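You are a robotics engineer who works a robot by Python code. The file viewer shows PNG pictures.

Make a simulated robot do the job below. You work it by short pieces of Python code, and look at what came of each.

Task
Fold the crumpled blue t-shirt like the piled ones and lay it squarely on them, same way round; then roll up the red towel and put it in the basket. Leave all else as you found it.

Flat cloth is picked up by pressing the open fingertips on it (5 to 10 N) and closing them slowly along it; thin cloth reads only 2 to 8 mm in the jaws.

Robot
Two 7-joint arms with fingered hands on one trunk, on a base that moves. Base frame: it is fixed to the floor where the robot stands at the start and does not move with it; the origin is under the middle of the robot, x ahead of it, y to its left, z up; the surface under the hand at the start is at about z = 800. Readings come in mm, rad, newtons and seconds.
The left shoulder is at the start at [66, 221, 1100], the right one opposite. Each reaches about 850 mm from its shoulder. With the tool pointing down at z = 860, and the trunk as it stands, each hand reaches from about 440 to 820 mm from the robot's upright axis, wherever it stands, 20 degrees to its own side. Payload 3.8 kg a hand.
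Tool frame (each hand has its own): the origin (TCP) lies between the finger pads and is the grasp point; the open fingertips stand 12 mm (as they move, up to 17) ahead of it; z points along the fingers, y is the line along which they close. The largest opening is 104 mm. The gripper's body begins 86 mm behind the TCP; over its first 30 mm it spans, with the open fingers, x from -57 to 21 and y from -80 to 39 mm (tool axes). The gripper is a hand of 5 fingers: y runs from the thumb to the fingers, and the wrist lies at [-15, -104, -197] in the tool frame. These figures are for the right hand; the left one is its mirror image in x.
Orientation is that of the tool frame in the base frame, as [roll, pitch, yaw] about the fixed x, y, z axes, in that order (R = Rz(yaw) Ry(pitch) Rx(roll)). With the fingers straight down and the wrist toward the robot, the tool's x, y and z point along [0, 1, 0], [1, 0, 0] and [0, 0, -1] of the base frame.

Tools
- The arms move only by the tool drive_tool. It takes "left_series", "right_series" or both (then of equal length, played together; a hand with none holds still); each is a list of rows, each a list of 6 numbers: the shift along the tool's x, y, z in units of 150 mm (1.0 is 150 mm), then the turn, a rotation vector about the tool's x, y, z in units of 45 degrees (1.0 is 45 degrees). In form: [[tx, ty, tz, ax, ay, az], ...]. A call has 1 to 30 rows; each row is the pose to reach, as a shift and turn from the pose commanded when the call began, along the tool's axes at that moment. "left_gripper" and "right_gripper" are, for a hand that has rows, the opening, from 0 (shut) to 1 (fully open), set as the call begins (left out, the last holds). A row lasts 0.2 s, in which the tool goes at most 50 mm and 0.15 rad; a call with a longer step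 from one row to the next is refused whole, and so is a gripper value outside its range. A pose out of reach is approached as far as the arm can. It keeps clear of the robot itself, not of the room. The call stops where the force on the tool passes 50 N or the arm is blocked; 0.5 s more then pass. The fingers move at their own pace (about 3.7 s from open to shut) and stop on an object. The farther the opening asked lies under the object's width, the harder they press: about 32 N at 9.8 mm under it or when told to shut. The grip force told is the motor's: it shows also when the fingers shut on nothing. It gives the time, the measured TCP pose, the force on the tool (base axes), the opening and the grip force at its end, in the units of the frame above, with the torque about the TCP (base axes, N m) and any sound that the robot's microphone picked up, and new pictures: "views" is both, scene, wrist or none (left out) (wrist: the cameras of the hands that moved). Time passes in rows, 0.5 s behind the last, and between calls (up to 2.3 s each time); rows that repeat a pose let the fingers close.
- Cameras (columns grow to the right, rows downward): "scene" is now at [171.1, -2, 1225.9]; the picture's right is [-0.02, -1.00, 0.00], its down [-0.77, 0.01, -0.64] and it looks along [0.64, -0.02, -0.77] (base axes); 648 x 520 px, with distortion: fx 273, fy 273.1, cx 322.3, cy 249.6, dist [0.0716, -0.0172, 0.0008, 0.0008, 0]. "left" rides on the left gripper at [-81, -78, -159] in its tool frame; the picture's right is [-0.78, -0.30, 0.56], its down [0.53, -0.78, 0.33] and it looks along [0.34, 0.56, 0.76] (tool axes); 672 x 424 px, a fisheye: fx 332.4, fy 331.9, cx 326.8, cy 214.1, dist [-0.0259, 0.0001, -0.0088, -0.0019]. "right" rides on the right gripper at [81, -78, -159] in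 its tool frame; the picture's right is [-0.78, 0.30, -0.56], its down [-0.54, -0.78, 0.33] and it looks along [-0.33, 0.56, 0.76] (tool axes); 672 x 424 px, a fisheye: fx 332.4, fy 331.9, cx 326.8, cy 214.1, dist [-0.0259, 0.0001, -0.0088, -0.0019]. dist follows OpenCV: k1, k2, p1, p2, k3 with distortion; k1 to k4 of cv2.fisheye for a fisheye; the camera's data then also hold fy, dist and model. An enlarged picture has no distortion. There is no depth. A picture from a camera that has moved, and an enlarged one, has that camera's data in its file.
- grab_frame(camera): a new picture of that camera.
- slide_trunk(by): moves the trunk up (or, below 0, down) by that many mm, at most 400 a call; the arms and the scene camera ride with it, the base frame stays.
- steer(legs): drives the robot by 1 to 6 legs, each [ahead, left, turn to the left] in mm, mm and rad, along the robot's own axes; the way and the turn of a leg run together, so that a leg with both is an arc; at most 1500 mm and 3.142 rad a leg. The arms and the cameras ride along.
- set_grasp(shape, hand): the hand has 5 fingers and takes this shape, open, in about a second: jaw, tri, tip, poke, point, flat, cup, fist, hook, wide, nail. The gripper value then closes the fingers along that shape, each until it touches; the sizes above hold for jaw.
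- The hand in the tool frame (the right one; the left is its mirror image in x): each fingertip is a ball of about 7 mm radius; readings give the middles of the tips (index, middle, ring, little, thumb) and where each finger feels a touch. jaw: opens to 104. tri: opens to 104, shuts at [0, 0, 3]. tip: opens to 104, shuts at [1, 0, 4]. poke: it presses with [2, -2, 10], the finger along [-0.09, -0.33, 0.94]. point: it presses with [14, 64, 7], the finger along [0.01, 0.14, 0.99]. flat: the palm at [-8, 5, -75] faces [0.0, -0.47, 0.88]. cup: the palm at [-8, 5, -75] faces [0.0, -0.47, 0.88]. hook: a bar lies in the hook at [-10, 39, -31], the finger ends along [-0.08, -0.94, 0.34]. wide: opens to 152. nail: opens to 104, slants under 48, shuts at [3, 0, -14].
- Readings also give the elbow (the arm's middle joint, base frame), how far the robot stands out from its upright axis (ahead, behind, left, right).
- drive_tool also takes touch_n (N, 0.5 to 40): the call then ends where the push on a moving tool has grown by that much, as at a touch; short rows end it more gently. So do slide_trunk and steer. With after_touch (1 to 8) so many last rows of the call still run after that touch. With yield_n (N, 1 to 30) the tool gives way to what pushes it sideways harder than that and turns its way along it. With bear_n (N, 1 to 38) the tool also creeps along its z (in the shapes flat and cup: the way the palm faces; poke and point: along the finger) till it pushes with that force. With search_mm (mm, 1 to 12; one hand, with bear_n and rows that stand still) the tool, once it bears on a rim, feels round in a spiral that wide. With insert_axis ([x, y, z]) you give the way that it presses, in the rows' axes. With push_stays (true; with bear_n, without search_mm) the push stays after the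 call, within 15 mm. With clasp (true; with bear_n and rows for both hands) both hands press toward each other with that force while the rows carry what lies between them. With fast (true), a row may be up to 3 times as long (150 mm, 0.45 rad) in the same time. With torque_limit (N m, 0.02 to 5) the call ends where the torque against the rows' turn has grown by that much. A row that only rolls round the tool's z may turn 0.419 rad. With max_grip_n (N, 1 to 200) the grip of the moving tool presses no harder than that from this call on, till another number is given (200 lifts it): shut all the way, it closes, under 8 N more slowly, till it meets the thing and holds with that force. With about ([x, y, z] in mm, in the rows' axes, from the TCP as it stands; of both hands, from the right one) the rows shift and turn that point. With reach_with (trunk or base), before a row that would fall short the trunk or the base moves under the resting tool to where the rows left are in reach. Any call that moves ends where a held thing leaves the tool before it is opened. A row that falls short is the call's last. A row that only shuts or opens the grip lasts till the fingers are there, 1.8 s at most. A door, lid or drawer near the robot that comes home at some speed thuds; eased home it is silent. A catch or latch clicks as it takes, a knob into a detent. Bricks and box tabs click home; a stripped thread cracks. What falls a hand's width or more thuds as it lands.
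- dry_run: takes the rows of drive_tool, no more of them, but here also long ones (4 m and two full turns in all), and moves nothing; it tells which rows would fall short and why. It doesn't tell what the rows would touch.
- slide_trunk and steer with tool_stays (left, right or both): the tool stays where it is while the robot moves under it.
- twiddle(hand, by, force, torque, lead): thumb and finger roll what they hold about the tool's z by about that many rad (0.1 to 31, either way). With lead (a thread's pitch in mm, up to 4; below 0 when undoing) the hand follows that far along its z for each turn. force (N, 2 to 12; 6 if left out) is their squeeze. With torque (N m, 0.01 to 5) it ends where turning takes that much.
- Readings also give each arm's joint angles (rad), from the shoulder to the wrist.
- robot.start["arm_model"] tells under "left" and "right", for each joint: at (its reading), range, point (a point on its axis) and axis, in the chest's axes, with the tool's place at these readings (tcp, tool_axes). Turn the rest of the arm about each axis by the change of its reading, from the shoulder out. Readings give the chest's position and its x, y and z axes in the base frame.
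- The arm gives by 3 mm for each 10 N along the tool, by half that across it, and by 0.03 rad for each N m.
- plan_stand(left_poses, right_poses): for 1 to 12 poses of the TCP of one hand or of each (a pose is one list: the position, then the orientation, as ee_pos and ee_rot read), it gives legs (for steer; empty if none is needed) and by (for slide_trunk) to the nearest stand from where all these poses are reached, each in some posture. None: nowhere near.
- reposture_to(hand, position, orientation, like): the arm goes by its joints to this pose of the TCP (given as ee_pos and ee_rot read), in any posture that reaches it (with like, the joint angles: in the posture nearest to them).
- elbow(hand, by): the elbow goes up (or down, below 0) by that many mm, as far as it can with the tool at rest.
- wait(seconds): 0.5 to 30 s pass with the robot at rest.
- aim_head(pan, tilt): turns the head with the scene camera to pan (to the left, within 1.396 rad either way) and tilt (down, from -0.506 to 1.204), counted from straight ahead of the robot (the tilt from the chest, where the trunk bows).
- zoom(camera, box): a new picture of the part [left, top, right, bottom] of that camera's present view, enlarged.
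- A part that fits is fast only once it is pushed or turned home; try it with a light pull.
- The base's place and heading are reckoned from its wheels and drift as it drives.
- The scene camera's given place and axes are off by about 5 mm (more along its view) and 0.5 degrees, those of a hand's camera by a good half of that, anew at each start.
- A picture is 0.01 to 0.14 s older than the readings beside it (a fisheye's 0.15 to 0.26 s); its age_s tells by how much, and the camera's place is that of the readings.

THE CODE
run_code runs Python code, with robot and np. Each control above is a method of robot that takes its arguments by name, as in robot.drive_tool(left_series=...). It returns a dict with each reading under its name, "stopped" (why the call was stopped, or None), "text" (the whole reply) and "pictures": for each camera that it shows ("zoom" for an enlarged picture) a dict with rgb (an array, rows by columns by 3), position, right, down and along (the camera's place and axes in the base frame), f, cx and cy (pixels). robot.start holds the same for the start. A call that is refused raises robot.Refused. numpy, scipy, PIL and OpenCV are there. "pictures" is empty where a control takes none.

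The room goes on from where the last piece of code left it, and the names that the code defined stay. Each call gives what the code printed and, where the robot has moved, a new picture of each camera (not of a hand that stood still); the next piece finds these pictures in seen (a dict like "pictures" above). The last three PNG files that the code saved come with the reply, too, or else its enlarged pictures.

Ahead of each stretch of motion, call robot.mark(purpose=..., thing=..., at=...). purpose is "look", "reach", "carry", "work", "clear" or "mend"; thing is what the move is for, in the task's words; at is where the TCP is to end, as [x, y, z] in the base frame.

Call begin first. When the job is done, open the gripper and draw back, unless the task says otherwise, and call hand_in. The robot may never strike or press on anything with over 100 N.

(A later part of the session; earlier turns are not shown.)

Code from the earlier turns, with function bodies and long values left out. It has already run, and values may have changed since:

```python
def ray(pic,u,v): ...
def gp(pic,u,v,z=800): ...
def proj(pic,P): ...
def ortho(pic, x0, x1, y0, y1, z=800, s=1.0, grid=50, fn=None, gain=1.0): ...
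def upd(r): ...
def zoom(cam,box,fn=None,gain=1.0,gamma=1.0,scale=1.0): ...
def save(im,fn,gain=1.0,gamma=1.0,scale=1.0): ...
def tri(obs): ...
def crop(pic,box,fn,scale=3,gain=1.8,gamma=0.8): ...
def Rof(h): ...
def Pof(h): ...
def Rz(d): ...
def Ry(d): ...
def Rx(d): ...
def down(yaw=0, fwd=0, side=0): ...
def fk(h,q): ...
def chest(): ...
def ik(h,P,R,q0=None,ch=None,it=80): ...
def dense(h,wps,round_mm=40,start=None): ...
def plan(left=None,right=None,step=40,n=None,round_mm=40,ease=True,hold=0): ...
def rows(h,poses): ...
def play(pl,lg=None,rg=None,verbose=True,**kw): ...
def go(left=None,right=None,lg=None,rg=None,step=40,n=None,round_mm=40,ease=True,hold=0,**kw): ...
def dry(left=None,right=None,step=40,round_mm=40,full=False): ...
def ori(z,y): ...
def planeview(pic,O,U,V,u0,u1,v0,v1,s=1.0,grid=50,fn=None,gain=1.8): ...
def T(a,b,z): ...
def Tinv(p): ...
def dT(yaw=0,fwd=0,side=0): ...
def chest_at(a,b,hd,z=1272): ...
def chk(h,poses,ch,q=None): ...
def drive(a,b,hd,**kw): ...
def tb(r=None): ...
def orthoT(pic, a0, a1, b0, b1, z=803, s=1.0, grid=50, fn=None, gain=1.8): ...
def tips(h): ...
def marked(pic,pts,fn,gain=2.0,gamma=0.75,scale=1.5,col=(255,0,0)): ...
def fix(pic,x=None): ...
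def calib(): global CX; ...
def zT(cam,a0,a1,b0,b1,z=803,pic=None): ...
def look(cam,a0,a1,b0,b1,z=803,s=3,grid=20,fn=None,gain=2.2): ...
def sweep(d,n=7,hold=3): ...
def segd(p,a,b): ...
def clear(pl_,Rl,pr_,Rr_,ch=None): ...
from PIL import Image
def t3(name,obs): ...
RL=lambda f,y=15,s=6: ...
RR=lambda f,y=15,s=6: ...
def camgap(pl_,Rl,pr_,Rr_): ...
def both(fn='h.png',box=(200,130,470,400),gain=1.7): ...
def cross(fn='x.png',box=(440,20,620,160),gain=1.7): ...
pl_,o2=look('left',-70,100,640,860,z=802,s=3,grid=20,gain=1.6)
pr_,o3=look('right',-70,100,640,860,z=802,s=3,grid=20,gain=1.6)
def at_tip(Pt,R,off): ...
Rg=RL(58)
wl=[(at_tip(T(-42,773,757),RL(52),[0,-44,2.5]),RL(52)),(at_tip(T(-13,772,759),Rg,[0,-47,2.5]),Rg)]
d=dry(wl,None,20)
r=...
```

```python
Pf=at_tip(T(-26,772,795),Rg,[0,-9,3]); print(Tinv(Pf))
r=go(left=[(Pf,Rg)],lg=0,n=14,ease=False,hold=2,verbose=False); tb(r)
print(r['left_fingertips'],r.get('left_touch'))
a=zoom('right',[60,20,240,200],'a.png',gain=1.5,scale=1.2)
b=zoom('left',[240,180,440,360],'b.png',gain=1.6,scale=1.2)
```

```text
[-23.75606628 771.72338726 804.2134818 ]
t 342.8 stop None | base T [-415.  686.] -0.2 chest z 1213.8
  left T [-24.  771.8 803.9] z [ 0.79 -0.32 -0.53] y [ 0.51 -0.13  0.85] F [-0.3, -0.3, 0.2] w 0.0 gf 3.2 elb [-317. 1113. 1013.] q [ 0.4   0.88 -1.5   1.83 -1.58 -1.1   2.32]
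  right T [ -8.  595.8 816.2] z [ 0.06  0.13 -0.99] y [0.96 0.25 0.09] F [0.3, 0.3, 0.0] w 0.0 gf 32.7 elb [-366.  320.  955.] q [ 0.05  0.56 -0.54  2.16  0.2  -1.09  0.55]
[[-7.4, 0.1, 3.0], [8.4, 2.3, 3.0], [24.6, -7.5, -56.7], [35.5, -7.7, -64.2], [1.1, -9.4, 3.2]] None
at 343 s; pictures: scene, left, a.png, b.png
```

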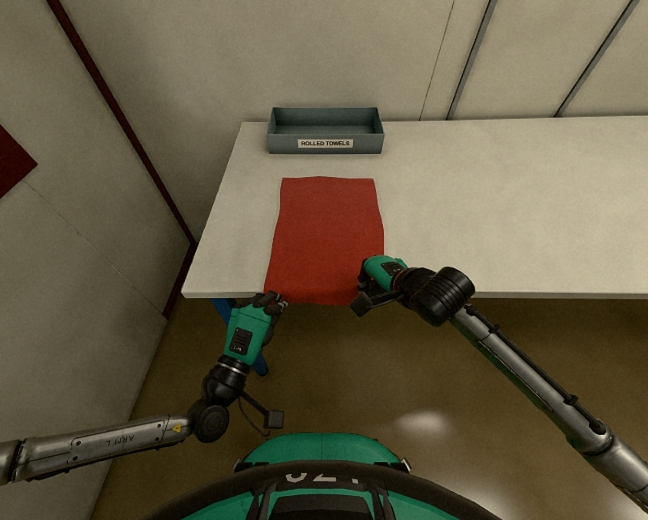

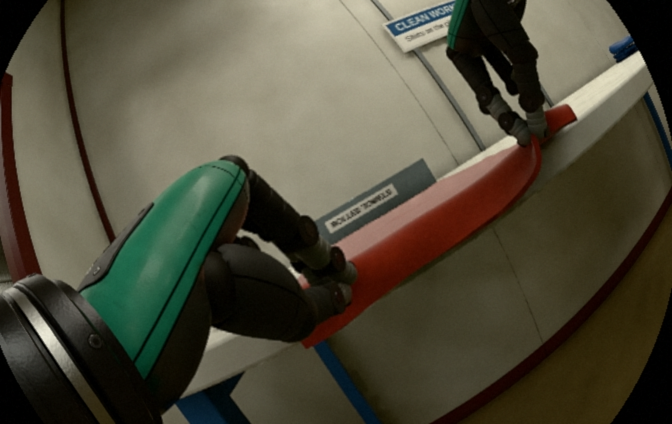

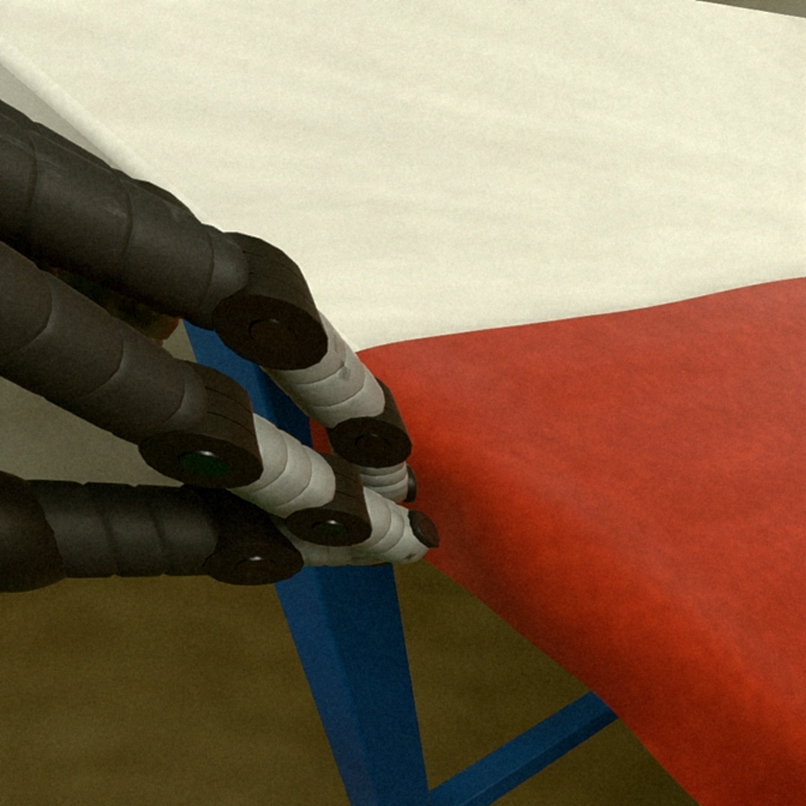

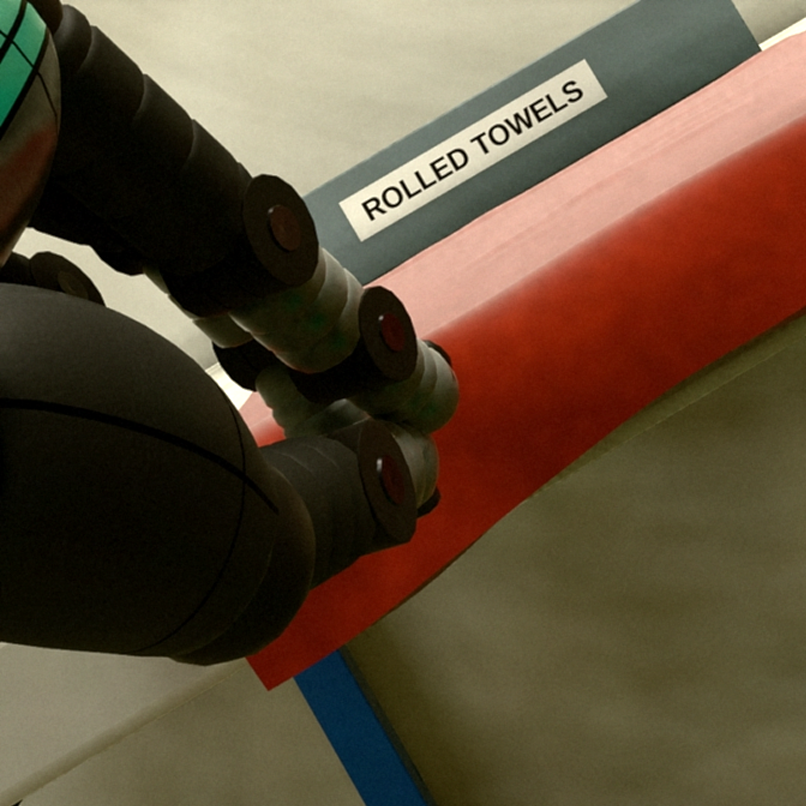

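```python
X,res=tri([(a,323/1.2,483/1.2),(b,268/1.2,690/1.2)]); print('corner',Tinv(X).round(1),res)
print('cams',Tinv(np.array(a['position'])).round(),Tinv(np.array(b['position'])).round())
def plane_b(pic,u,v,bb):
    d=ray(pic,u,v); p=np.array(pic['position'],float); p0=Tinv(p); p1=Tinv(p+d*100); t=(bb-p0[1])/(p1[1]-p0[1]); return p0+(p1-p0)*t
def plane_a(pic,u,v,aa):
    d=ray(pic,u,v); p=np.array(pic['position'],float); p0=Tinv(p); p1=Tinv(p+d*100); t=(aa-p0[0])/(p1[0]-p0[0]); return p0+(p1-p0)*t
# edge curve by two views: for points on the edge in left view, scan depth and project in right view
edgeR=np.array([(323,483),(388,528),(470,597),(592,692),(700,805)])/1.2
from scipy.interpolate import interp1d
f=interp1d(edgeR[:,0],edgeR[:,1],fill_value='extrapolate')
for u,v in [(268,690),(345,645),(420,590),(500,520),(600,440),(700,375)]:
    best=None
    for aa in np.arange(-40,15,0.5):
        q=plane_a(b,u/1.2,v/1.2,aa); uv=proj(a,[T(*q)])[0]; e=abs(uv[1]-f(uv[0]))
        if best is None or e<best[0]: best=(e,q)
    print(best[1].round(1),round(best[0],1))
# the left fingertips as seen by the right camera
marked(a,list(tips('left')[[0,1,4]]),'a.png',gain=1.5,gamma=1,scale=1.2)
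c=zoom('scene',[240,270,320,334],'c.png',gain=1.8,scale=1.5)
```

```text
corner [-11.8 812.6 766.6] [1.3 1.3]
cams [-113.  634.  976.] [-218.  757.  825.]
[-10.5 811.9 765.4] 0.3
[ -8.  797.2 764.7] 0.4
[ -9.  781.1 766.6] 0.5
[-10.5 763.1 770.5] 0.2
[-11.  741.5 773.8] 0.5
[-10.5 721.1 774.7] 0.0
at 343 s; pictures: a.png, c.png
```

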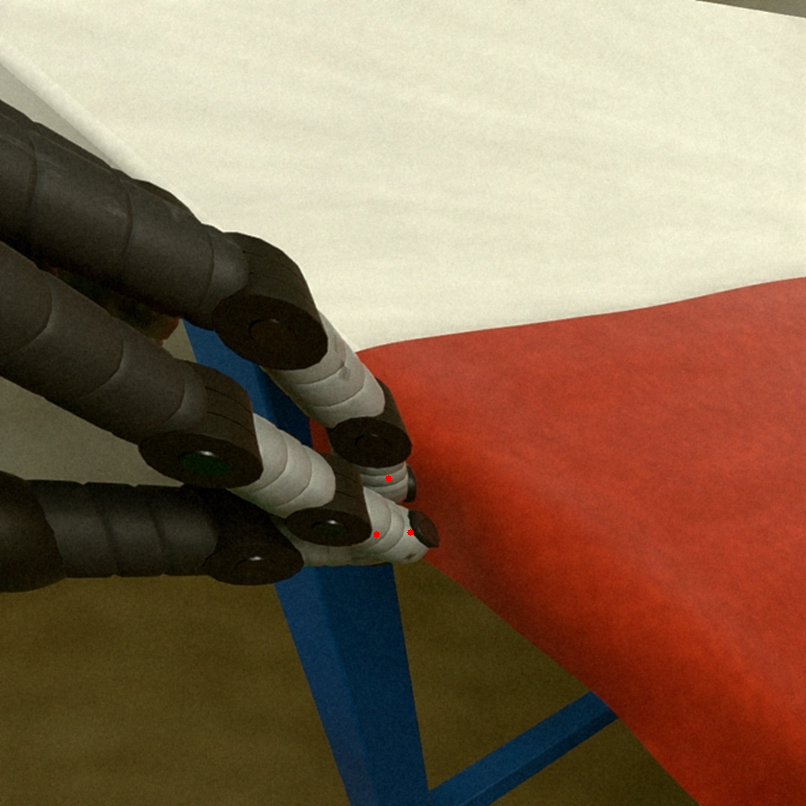

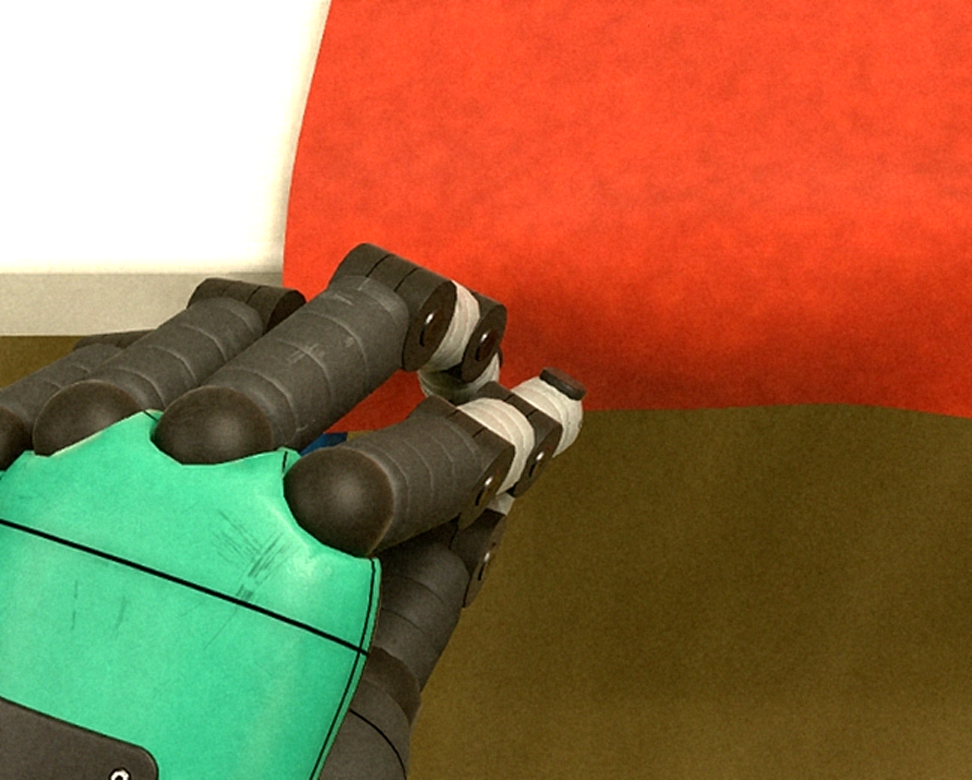

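```python
robot.mark(purpose='mend',thing='red towel',at=T(-22,772,804).tolist())
off=[0,-39,2.5]
wl=[(at_tip(T(-42,772,762),Rg,off),Rg),(at_tip(T(-28,772,754),Rg,off),Rg),(at_tip(T(0,771,755),Rg,off),Rg)]
r=go(left=wl,lg=0.6,n=13,round_mm=4,ease=False,touch_n=6,verbose=False); tb(r)
print([Tinv(t).round(1) for t in tips('left')[[0,1,4]]])
a=zoom('right',[60,20,240,200],'a0.png',gain=1.5,scale=1.0)
if not r['stopped']:
    wl=[(at_tip(T(-2,771,762),Rg,off),Rg),(at_tip(T(-9,771,769),Rg,off),Rg),(at_tip(T(-14,771,778),Rg,off),Rg)]
    r=go(left=wl,n=5,round_mm=2,ease=False,touch_n=5,verbose=False); tb(r)
print([Tinv(t).round(1) for t in tips('left')[[0,1,4]]],r.get('left_touch'))
a=zoom('right',[60,20,240,200],'a.png',gain=1.5,scale=1.2)
b=zoom('left',[230,200,450,410],'b.png',gain=1.6,scale=1.2)
```

```text
t 345.9 stop None | base T [-415.  686.] -0.2 chest z 1213.7
  left T [ 17.9 766.3 789.7] z [ 0.79 -0.32 -0.53] y [ 0.51 -0.14  0.85] F [-0.2, 0.1, 0.2] w 64.2 gf 0.0 elb [-296. 1096. 1005.] q [ 0.48  0.8  -1.5   1.7  -1.56 -1.04  2.39]
  right T [ -8.  595.8 816.2] z [ 0.06  0.13 -0.99] y [0.96 0.25 0.09] F [0.1, 0.4, 0.0] w 0.0 gf 31.7 elb [-366.  320.  955.] q [ 0.05  0.56 -0.54  2.16  0.2  -1.09  0.55]
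[array([ 37.4, 750.9, 821.4]), array([ 42.7, 767.7, 819.3]), array([-1.000e-01,  7.706e+02,  7.552e+02])]
t 347.4 stop None | base T [-415.  686.] -0.2 chest z 1213.7
  left T [  3.7 766.2 812.4] z [ 0.79 -0.32 -0.53] y [ 0.51 -0.13  0.85] F [0.2, 0.0, -0.1] w 64.2 gf 0.0 elb [-305. 1107. 1013.] q [ 0.45  0.86 -1.48  1.82 -1.52 -1.05  2.31]
  right T [ -8.  595.8 816.2] z [ 0.06  0.13 -0.99] y [0.96 0.25 0.09] F [0.0, 0.1, 0.0] w 0.0 gf 31.6 elb [-366.  320.  955.] q [ 0.05  0.56 -0.54  2.16  0.2  -1.09  0.55]
[array([ 23.4, 751. , 844.1]), array([ 28.5, 767.8, 842. ]), array([-14.3, 770.3, 777.9])] None
at 347 s; pictures: scene, left, a0.png, a.png, b.png
```

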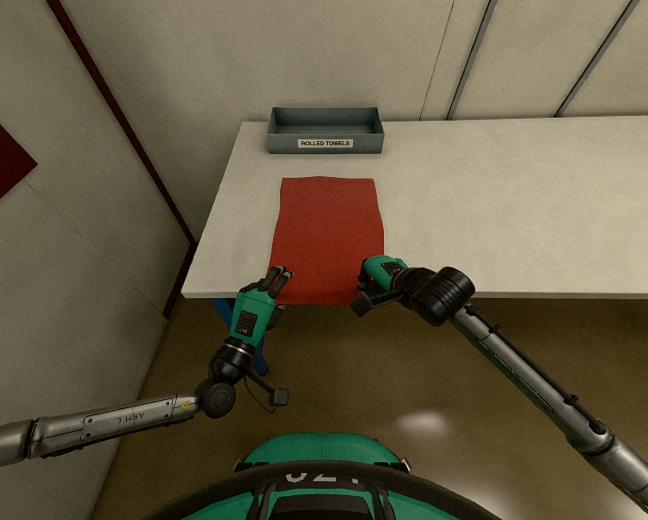

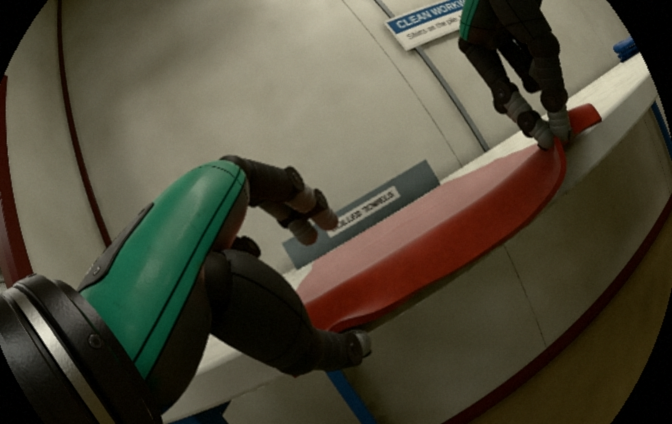

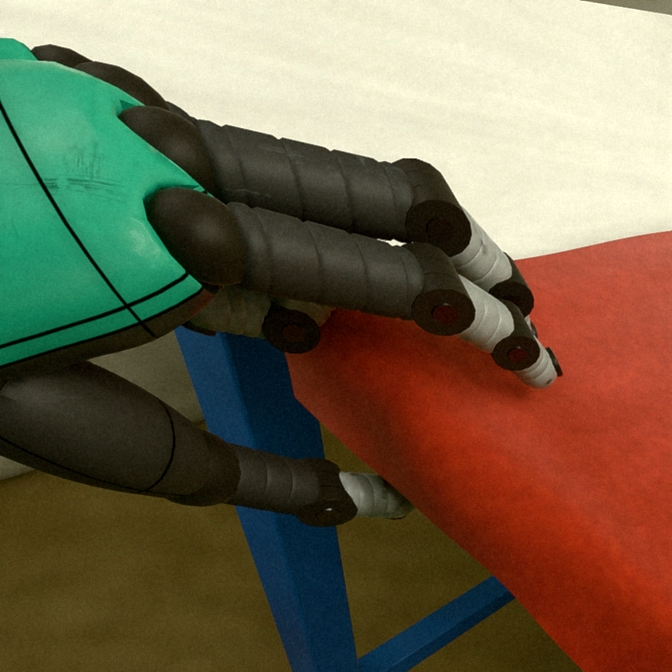

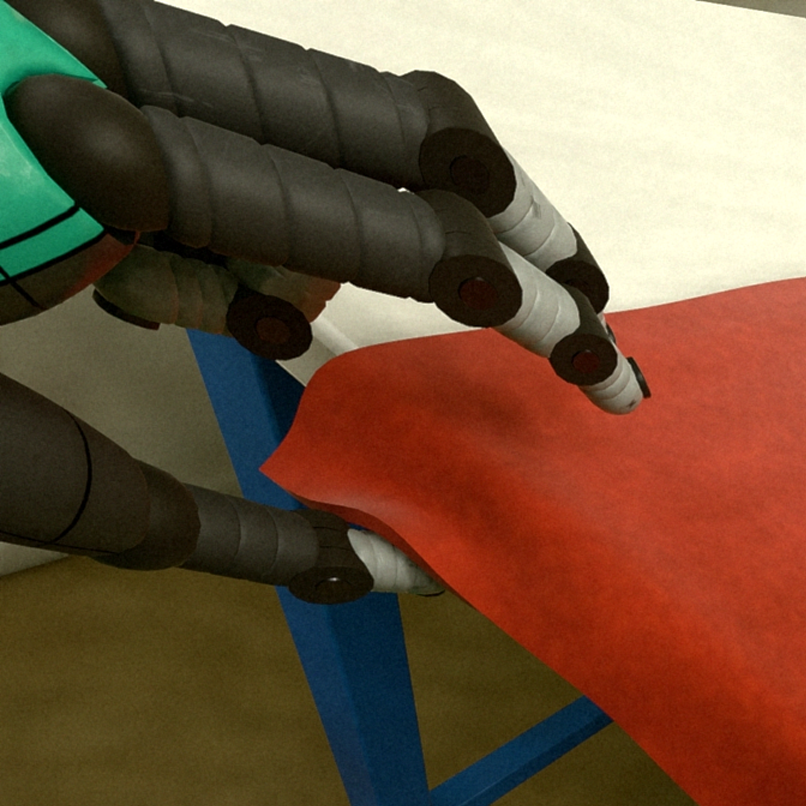

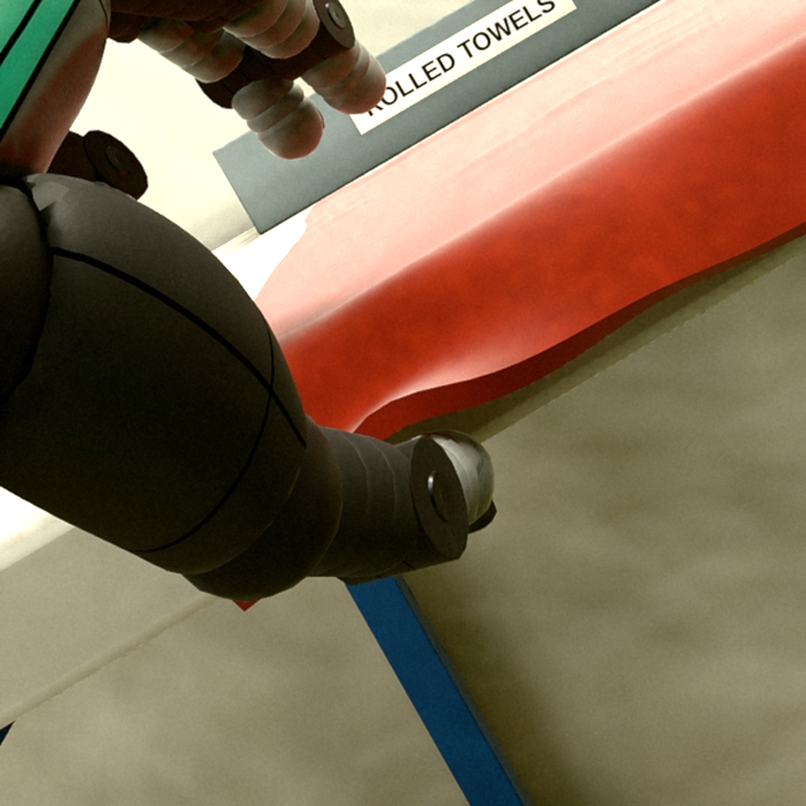

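```python
Pf=at_tip(T(-19,771,798),Rg,[0,-9,3]); print(Tinv(Pf))
r=go(left=[(Pf,Rg)],lg=0,n=11,ease=False,hold=3,verbose=False); tb(r)
print(r['left_fingertips'],r.get('left_touch'))
a=zoom('right',[60,20,240,200],'a.png',gain=1.5,scale=1.2)
b=zoom('left',[240,180,440,360],'b.png',gain=1.6,scale=1.2)
```

```text
[-16.75606628 770.72338726 807.2134818 ]
t 350.7 stop None | base T [-415.  686.] -0.2 chest z 1213.7
  left T [-16.7 771.3 807.6] z [ 0.79 -0.32 -0.53] y [ 0.51 -0.14  0.85] F [0.3, -0.2, 0.4] w 0.0 gf 32.0 elb [-313. 1113. 1015.] q [ 0.42  0.88 -1.5   1.84 -1.56 -1.08  2.32]
  right T [ -8.  595.8 816.2] z [ 0.06  0.13 -0.99] y [0.96 0.25 0.09] F [-0.2, 0.2, 0.2] w 0.0 gf 32.2 elb [-366.  320.  955.] q [ 0.05  0.56 -0.54  2.16  0.2  -1.09  0.55]
[[-9.0, -0.6, 3.7], [9.0, 2.0, 5.1], [23.7, -6.3, -62.0], [36.5, -7.3, -67.3], [0.2, -10.8, 2.9]] None
at 351 s; pictures: scene, left, a.png, b.png
```

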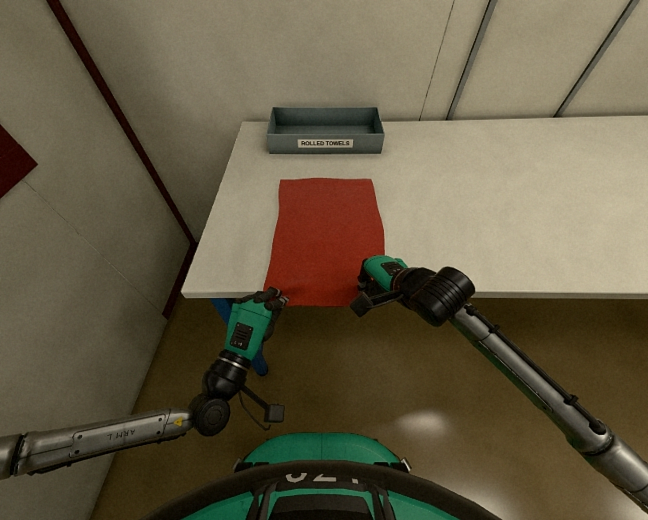

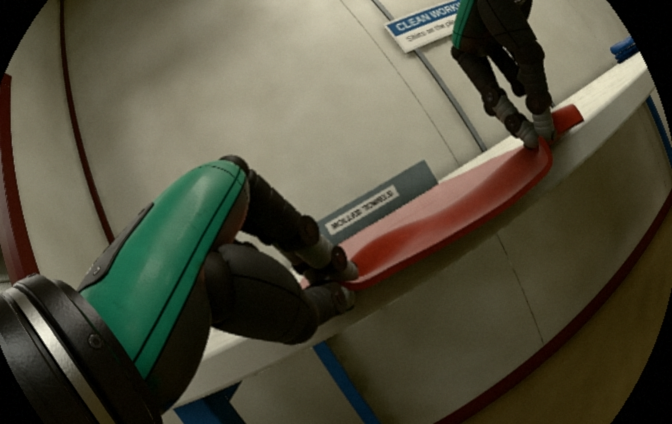

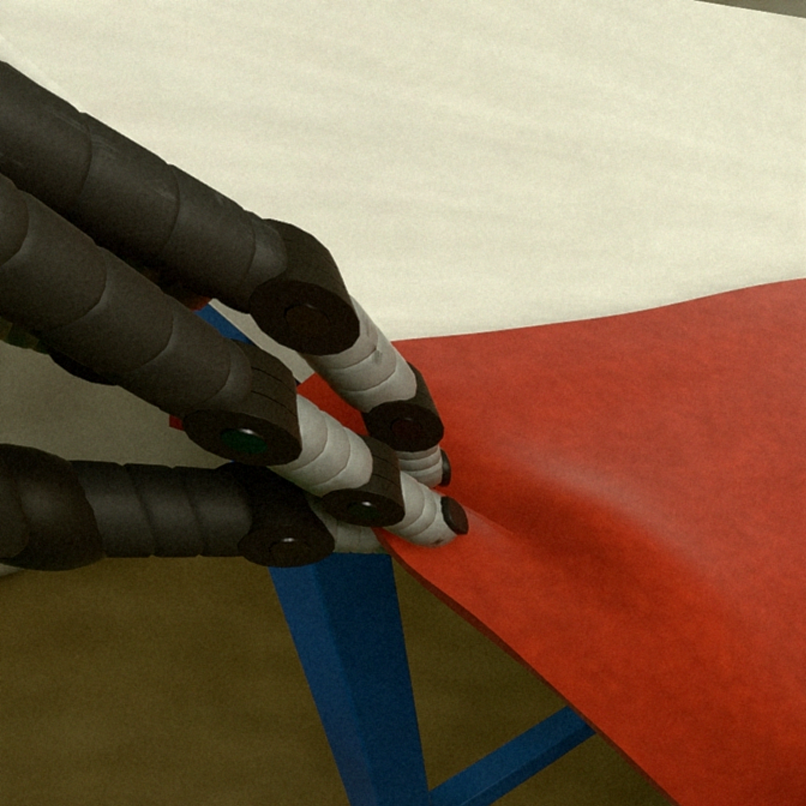

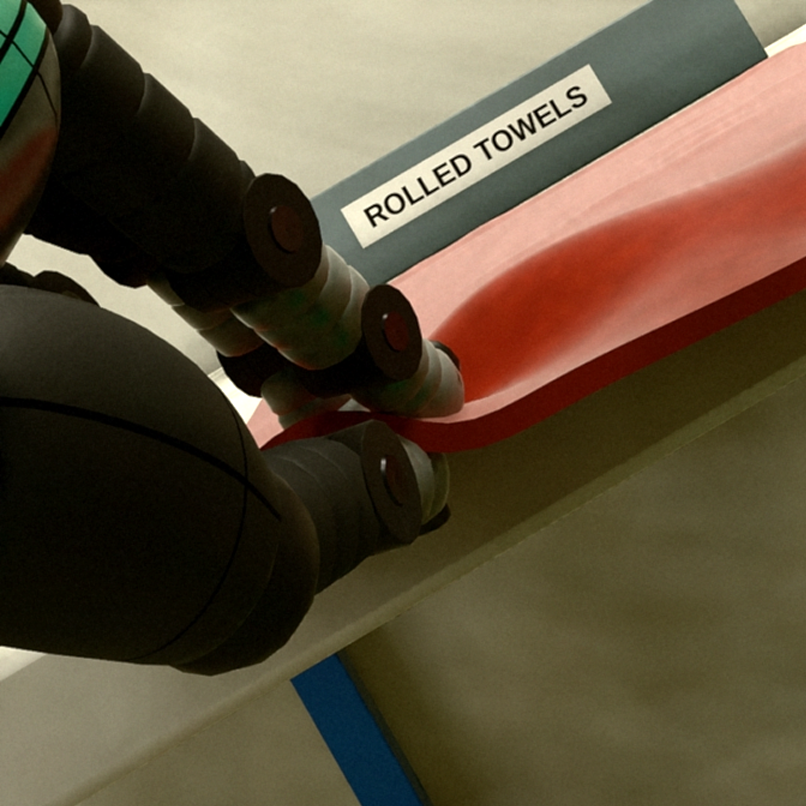

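```python
print(camgap(T(50,771,820),RL(-12,15,11),T(56,596,820),RR(-12,15,11)))
wl=[(T(-12,771,832),RL(35)),(T(14,771,846),RL(10,15,8)),(T(41,771,838),RL(-8,15,10)),(T(51,771,821),RL(-12,15,11))]
wr=[(T(-4,596,832),RR(5)),(T(21,596,844),RR(0,15,8)),(T(48,596,837),RR(-8,15,10)),(T(58,596,821),RR(-12,15,11))]
d=dry(wl,wr,25)
if 'every row is in reach' in d['text']:
    robot.mark(purpose='work',thing='red towel',at=T(58,596,821).tolist())
    r=go(left=wl,right=wr,step=22,round_mm=15,verbose=False); tb(r)
cross(box=(400,0,640,200))
both('h.png',(200,140,460,400))
c=zoom('scene',[245,235,405,330],'c.png',gain=1.8,scale=1.8)
```

```text
101.2151537669082
dry 19 rows: every row is in reach
left fingertips at the last pose, as now bent (base frame): [[288.0, 363.0, 819.0], [293.0, 380.0, 814.0], [303.0, 406.0, 877.0], [306.0, 418.0, 880.0], [280.0, 374.0, 820.0]]
right fingertips at the last pose, as now bent (base frame): [[309.0, 208.0, 817.0], [318.0, 192.0, 815.0], [327.0, 166.0, 880.0], [331.0, 153.0, 883.0], [303.0, 196.0, 819.0]]
t 355.4 stop None | base T [-415.  686.] -0.2 chest z 1213.6
  left T [ 51.1 770.  821.9] z [-0.25 -0.13 -0.96] y [ 0.94 -0.26 -0.21] F [1.1, 0.1, 2.7] w 0.0 gf 31.7 elb [-189. 1094. 1098.] q [ 1.11  0.79 -1.44  1.79  0.94 -0.98  0.9 ]
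  right T [ 57.5 595.9 821.9] z [-0.24  0.13 -0.96] y [ 0.95  0.25 -0.21] F [-0.5, 1.3, 1.7] w 0.0 gf 32.1 elb [-265.  363.  962.] q [ 0.43  0.41 -0.52  1.77  0.55 -1.39  0.41]
at 355 s; pictures: scene, right, left, x.png, h.png, c.png
```

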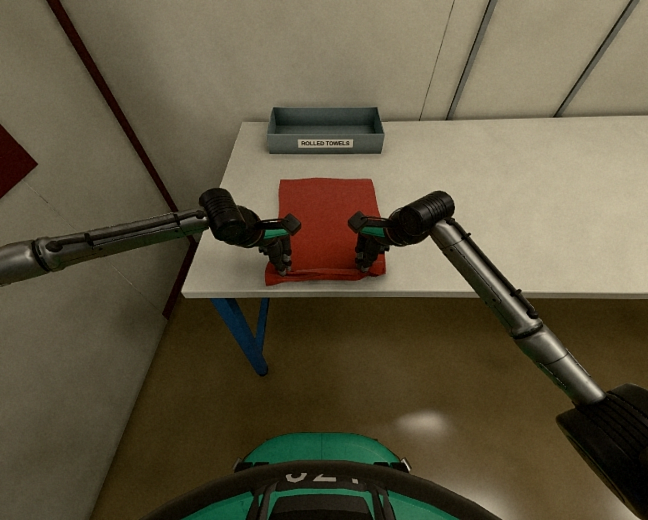

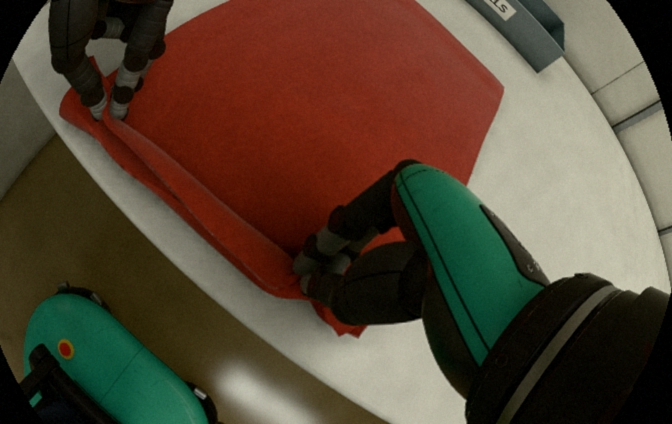

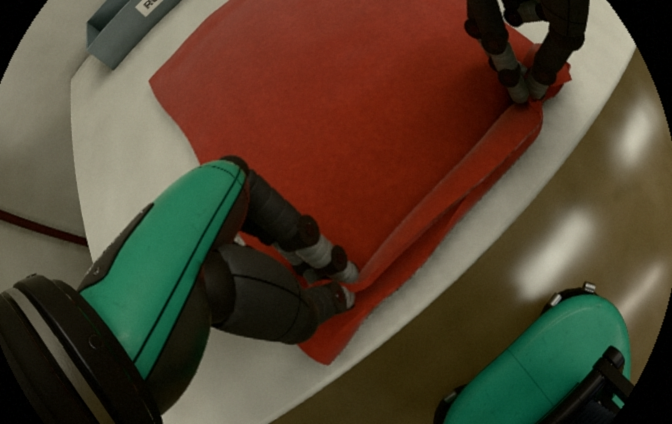

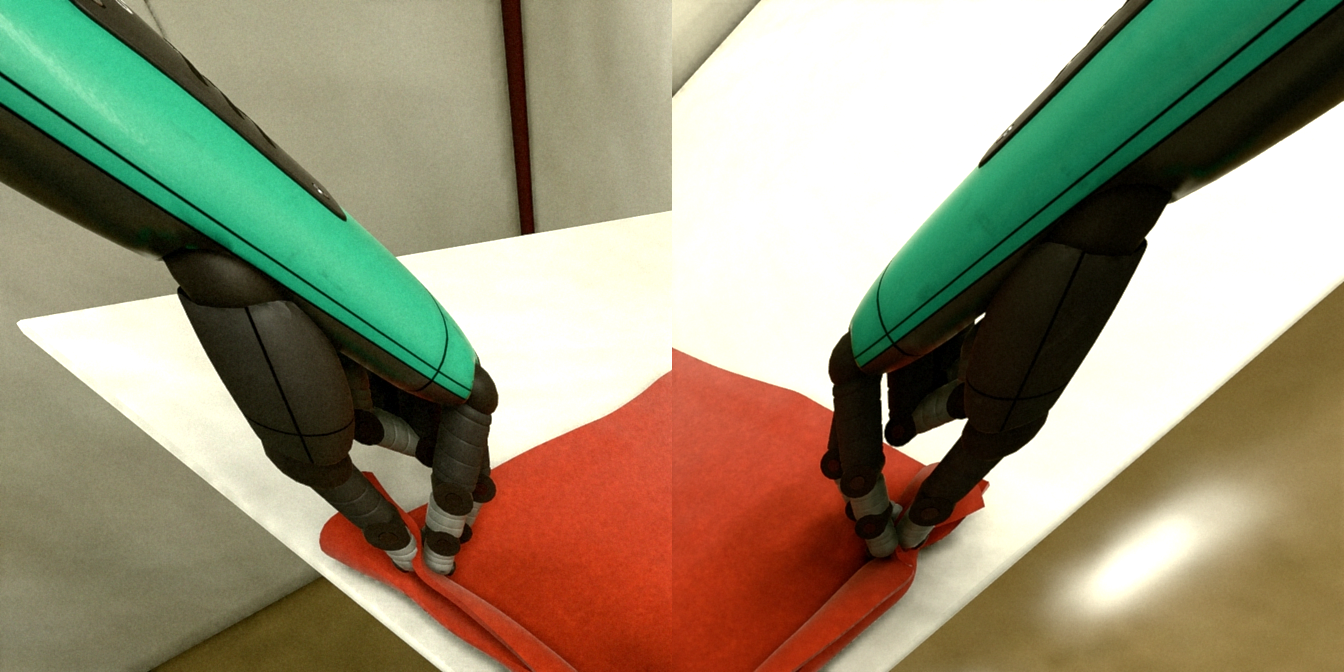

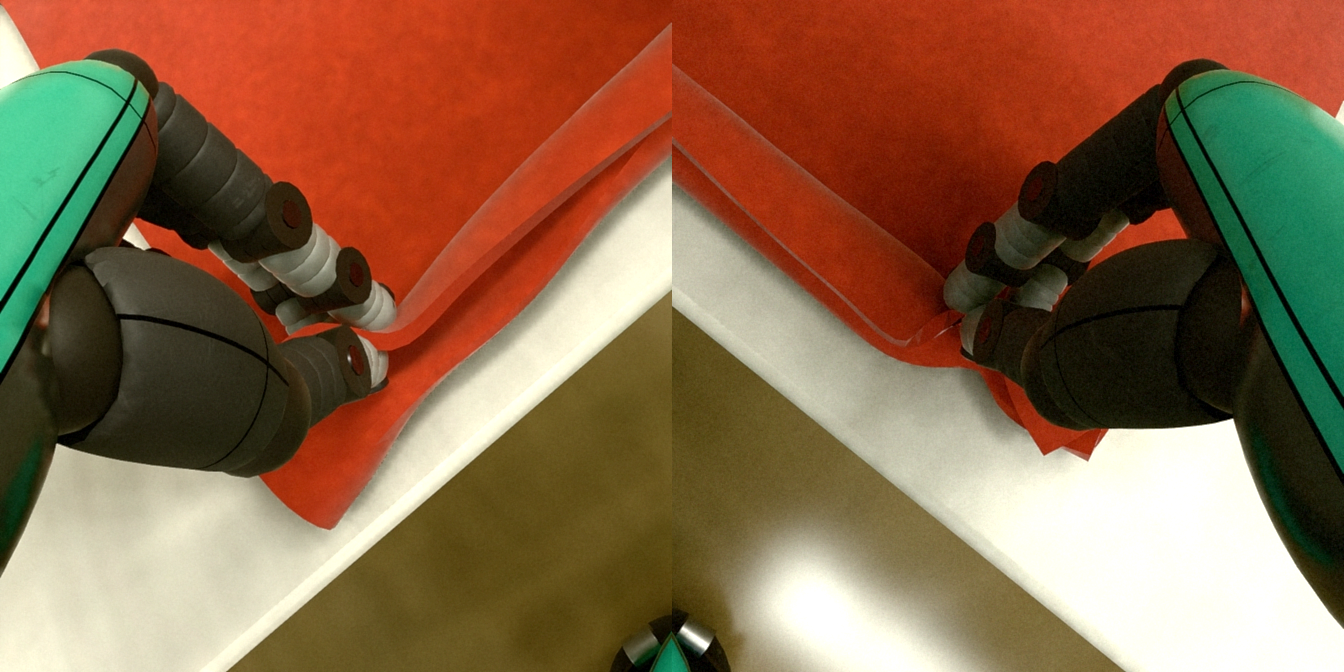

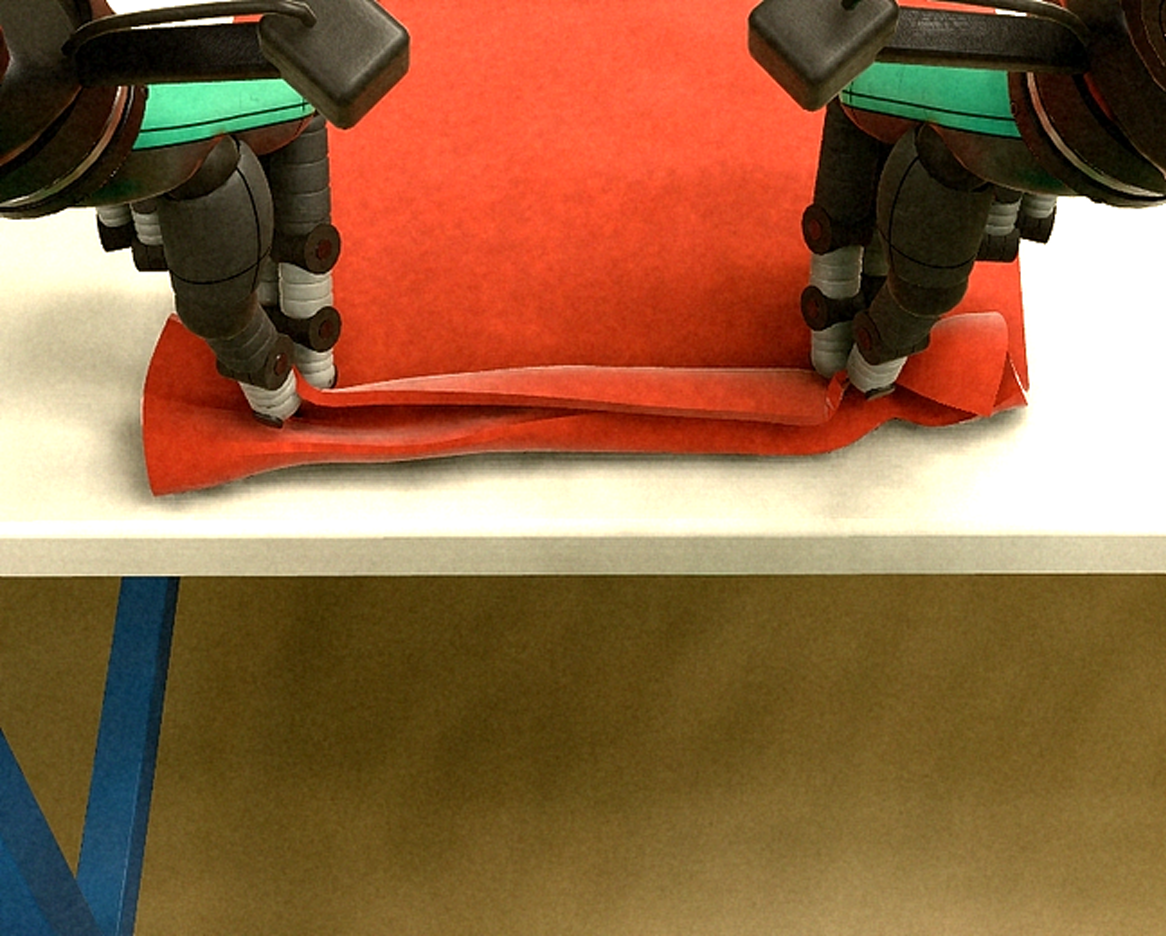

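```python
print(camgap(T(70,773,820),RL(-25,0,16),T(76,594,820),RR(-25,0,16)),camgap(T(70,773,820),RL(-12,4,15),T(76,594,820),RR(-12,4,15)))
wl=[(T(38,772,845),RL(-12,7,14)),(T(36,773,868),RL(-12,0,16))]
wr=[(T(44,595,845),RR(-12,7,14)),(T(42,594,868),RR(-12,0,16))]
d=dry(wl,wr,25)
if 'every row is in reach' in d['text']:
    robot.mark(purpose='work',thing='red towel',at=T(76,594,823).tolist())
    r=go(left=wl,right=wr,step=16,round_mm=10,verbose=False); tb(r)
cross(box=(400,0,640,200))
c=zoom('scene',[245,225,405,320],'c.png',gain=1.8,scale=1.8)
```

```text
111.09043289886537 110.74905897986119
dry 6 rows: every row is in reach
left fingertips at the last pose, as now bent (base frame): [[275.0, 365.0, 866.0], [276.0, 382.0, 859.0], [281.0, 417.0, 922.0], [279.0, 429.0, 924.0], [265.0, 373.0, 866.0]]
right fingertips at the last pose, as now bent (base frame): [[295.0, 204.0, 865.0], [301.0, 187.0, 860.0], [302.0, 154.0, 923.0], [303.0, 141.0, 924.0], [288.0, 195.0, 865.0]]
t 357.8 stop None | base T [-415.  686.] -0.2 chest z 1213.6
  left T [ 36.3 773.5 866.3] z [-0.2  -0.27 -0.94] y [ 0.98 -0.   -0.21] F [0.8, 0.3, -0.4] w 0.0 gf 31.6 elb [-208. 1115. 1105.] q [ 1.08  0.89 -1.36  1.98  0.85 -1.09  1.27]
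  right T [ 42.7 593.9 867.8] z [-0.2   0.27 -0.94] y [ 0.98  0.01 -0.21] F [-0.3, 0.3, 0.0] w 0.0 gf 32.0 elb [-283.  363.  954.] q [ 0.35  0.4  -0.44  1.97  0.46 -1.51  0.7 ]
at 358 s; pictures: scene, right, left, x.png, c.png
```

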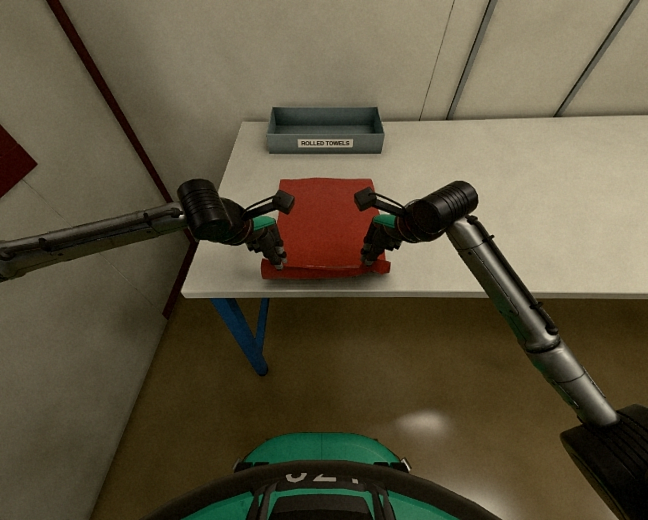

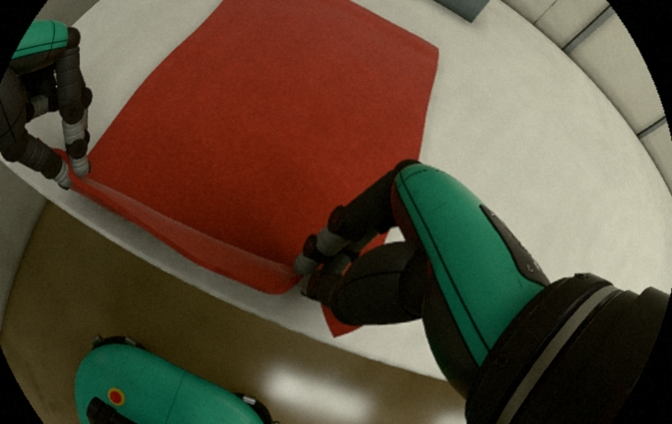

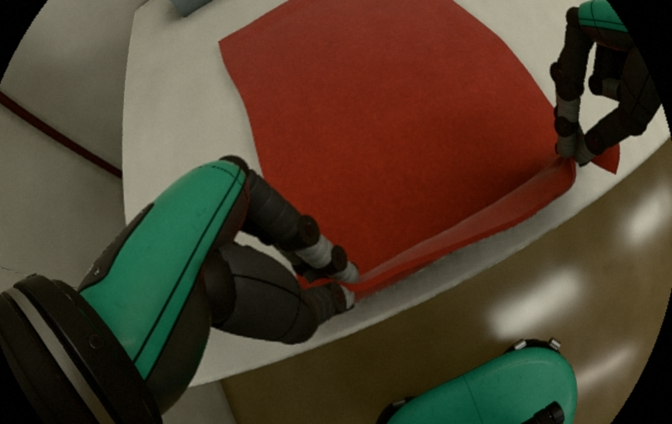

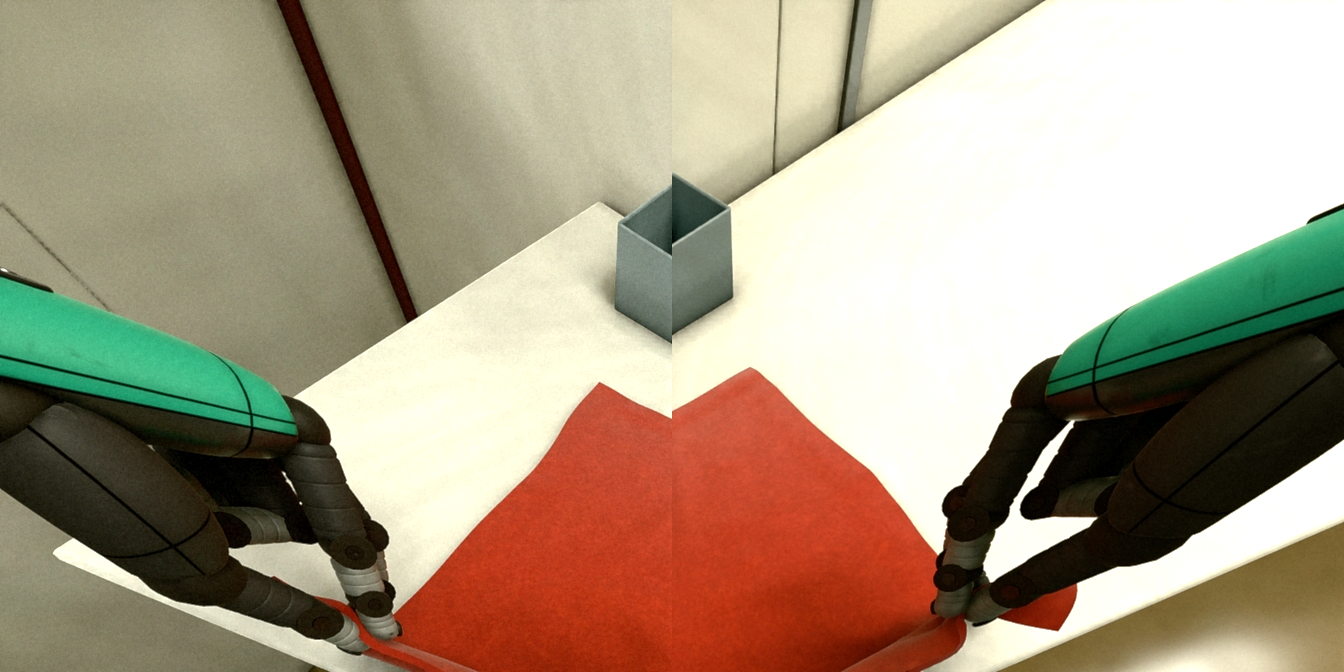

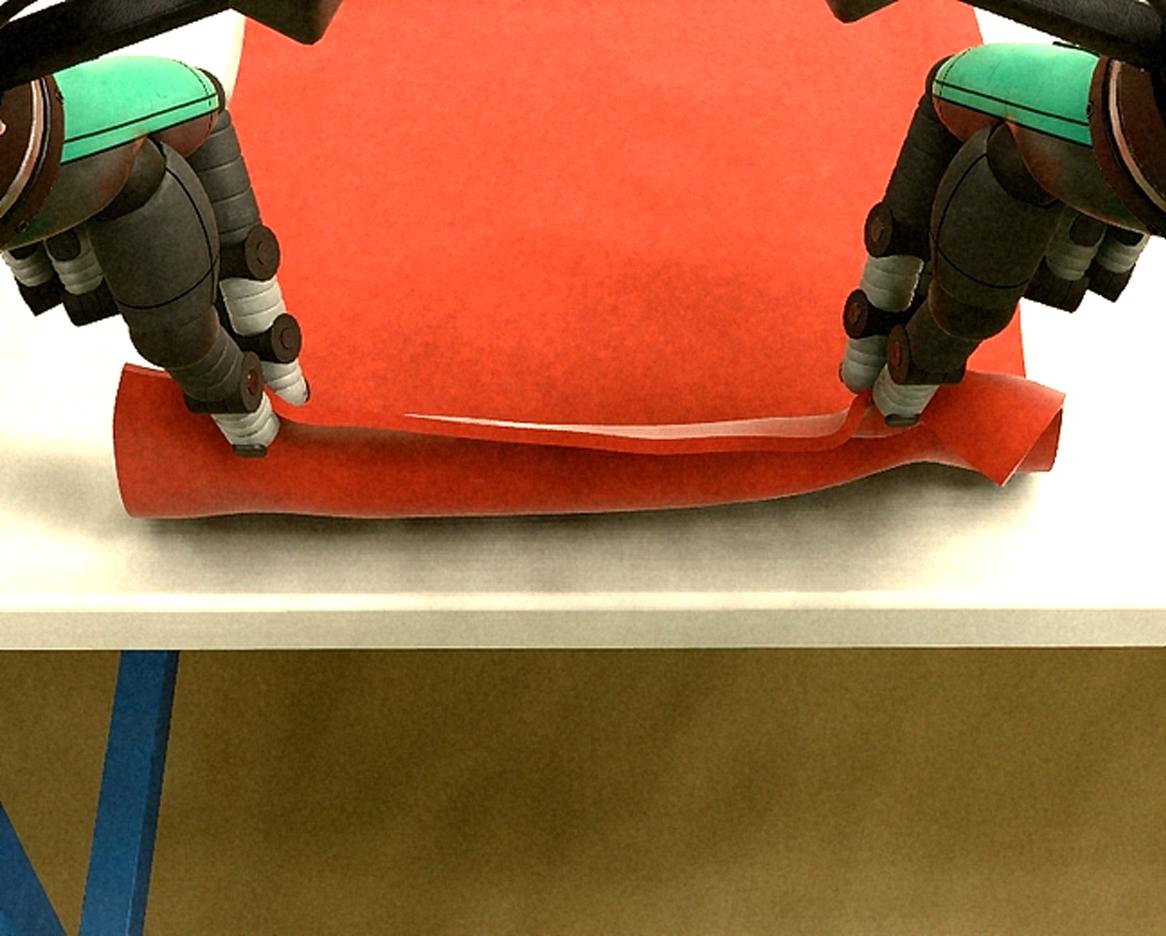

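```python
wl=[(T(58,773,853),RL(-22,0,16)),(T(72,774,825),RL(-26,0,16))]
wr=[(T(57,593,852),RR(-22,0,16)),(T(68,592,825),RR(-26,0,16))]
d=dry(wl,wr,25)
if 'every row is in reach' in d['text']:
    r=go(left=wl,right=wr,step=14,round_mm=10,verbose=False); tb(r)
cross(box=(440,40,660,260))
c=zoom('scene',[245,225,405,320],'c.png',gain=1.8,scale=1.8)
for h in('left','right'): print(h,[Tinv(t).round(1) for t in tips(h)[[0,1,4]]])
```

```text
dry 6 rows: every row is in reach
left fingertips at the last pose, as now bent (base frame): [[311.0, 367.0, 825.0], [309.0, 384.0, 818.0], [330.0, 420.0, 877.0], [328.0, 433.0, 879.0], [300.0, 376.0, 827.0]]
right fingertips at the last pose, as now bent (base frame): [[320.0, 203.0, 821.0], [324.0, 186.0, 815.0], [340.0, 154.0, 876.0], [341.0, 141.0, 878.0], [312.0, 194.0, 823.0]]
t 360.1 stop None | base T [-415.  686.] -0.2 chest z 1213.6
  left T [ 71.8 773.5 825.2] z [-0.42 -0.28 -0.86] y [ 0.9   0.   -0.44] F [0.9, -0.1, -0.3] w 0.0 gf 31.6 elb [-172. 1070. 1094.] q [ 1.13  0.69 -1.37  1.57  1.16 -1.13  1.02]
  right T [ 67.8 592.1 825.5] z [-0.42  0.28 -0.86] y [ 0.9  -0.   -0.44] F [-0.3, 0.4, 1.7] w 0.0 gf 32.0 elb [-238.  392.  967.] q [ 0.52  0.3  -0.45  1.59  0.57 -1.59  0.63]
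Traceback (most recent call last):
  File "code115", line 6, in <module>
    cross(box=(440,40,660,260))
    ~~~~~^^^^^^^^^^^^^^^^^^^^^^
  File "code103", line 10, in cross
    a=zoom('left',list(box)); b=zoom('right',[654-box[2],box[1],654-box[0],box[3]]); HP['xl']=a; HP['xr']=b
                                ~~~~^^^^^^^^^^^^^^^^^^^^^^^^^^^^^^^^^^^^^^^^^^^^^^^
  File "code5", line 3, in zoom
    p=robot.zoom(camera=cam,box=[int(b) for b in box])['pictures']['zoom']
      ~~~~~~~~~~^^^^^^^^^^^^^^^^^^^^^^^^^^^^^^^^^^^^^^
Refused: -6 is not a number from 0 to 672
at 360 s; pictures: scene, right, left, 516_zoom.png
```

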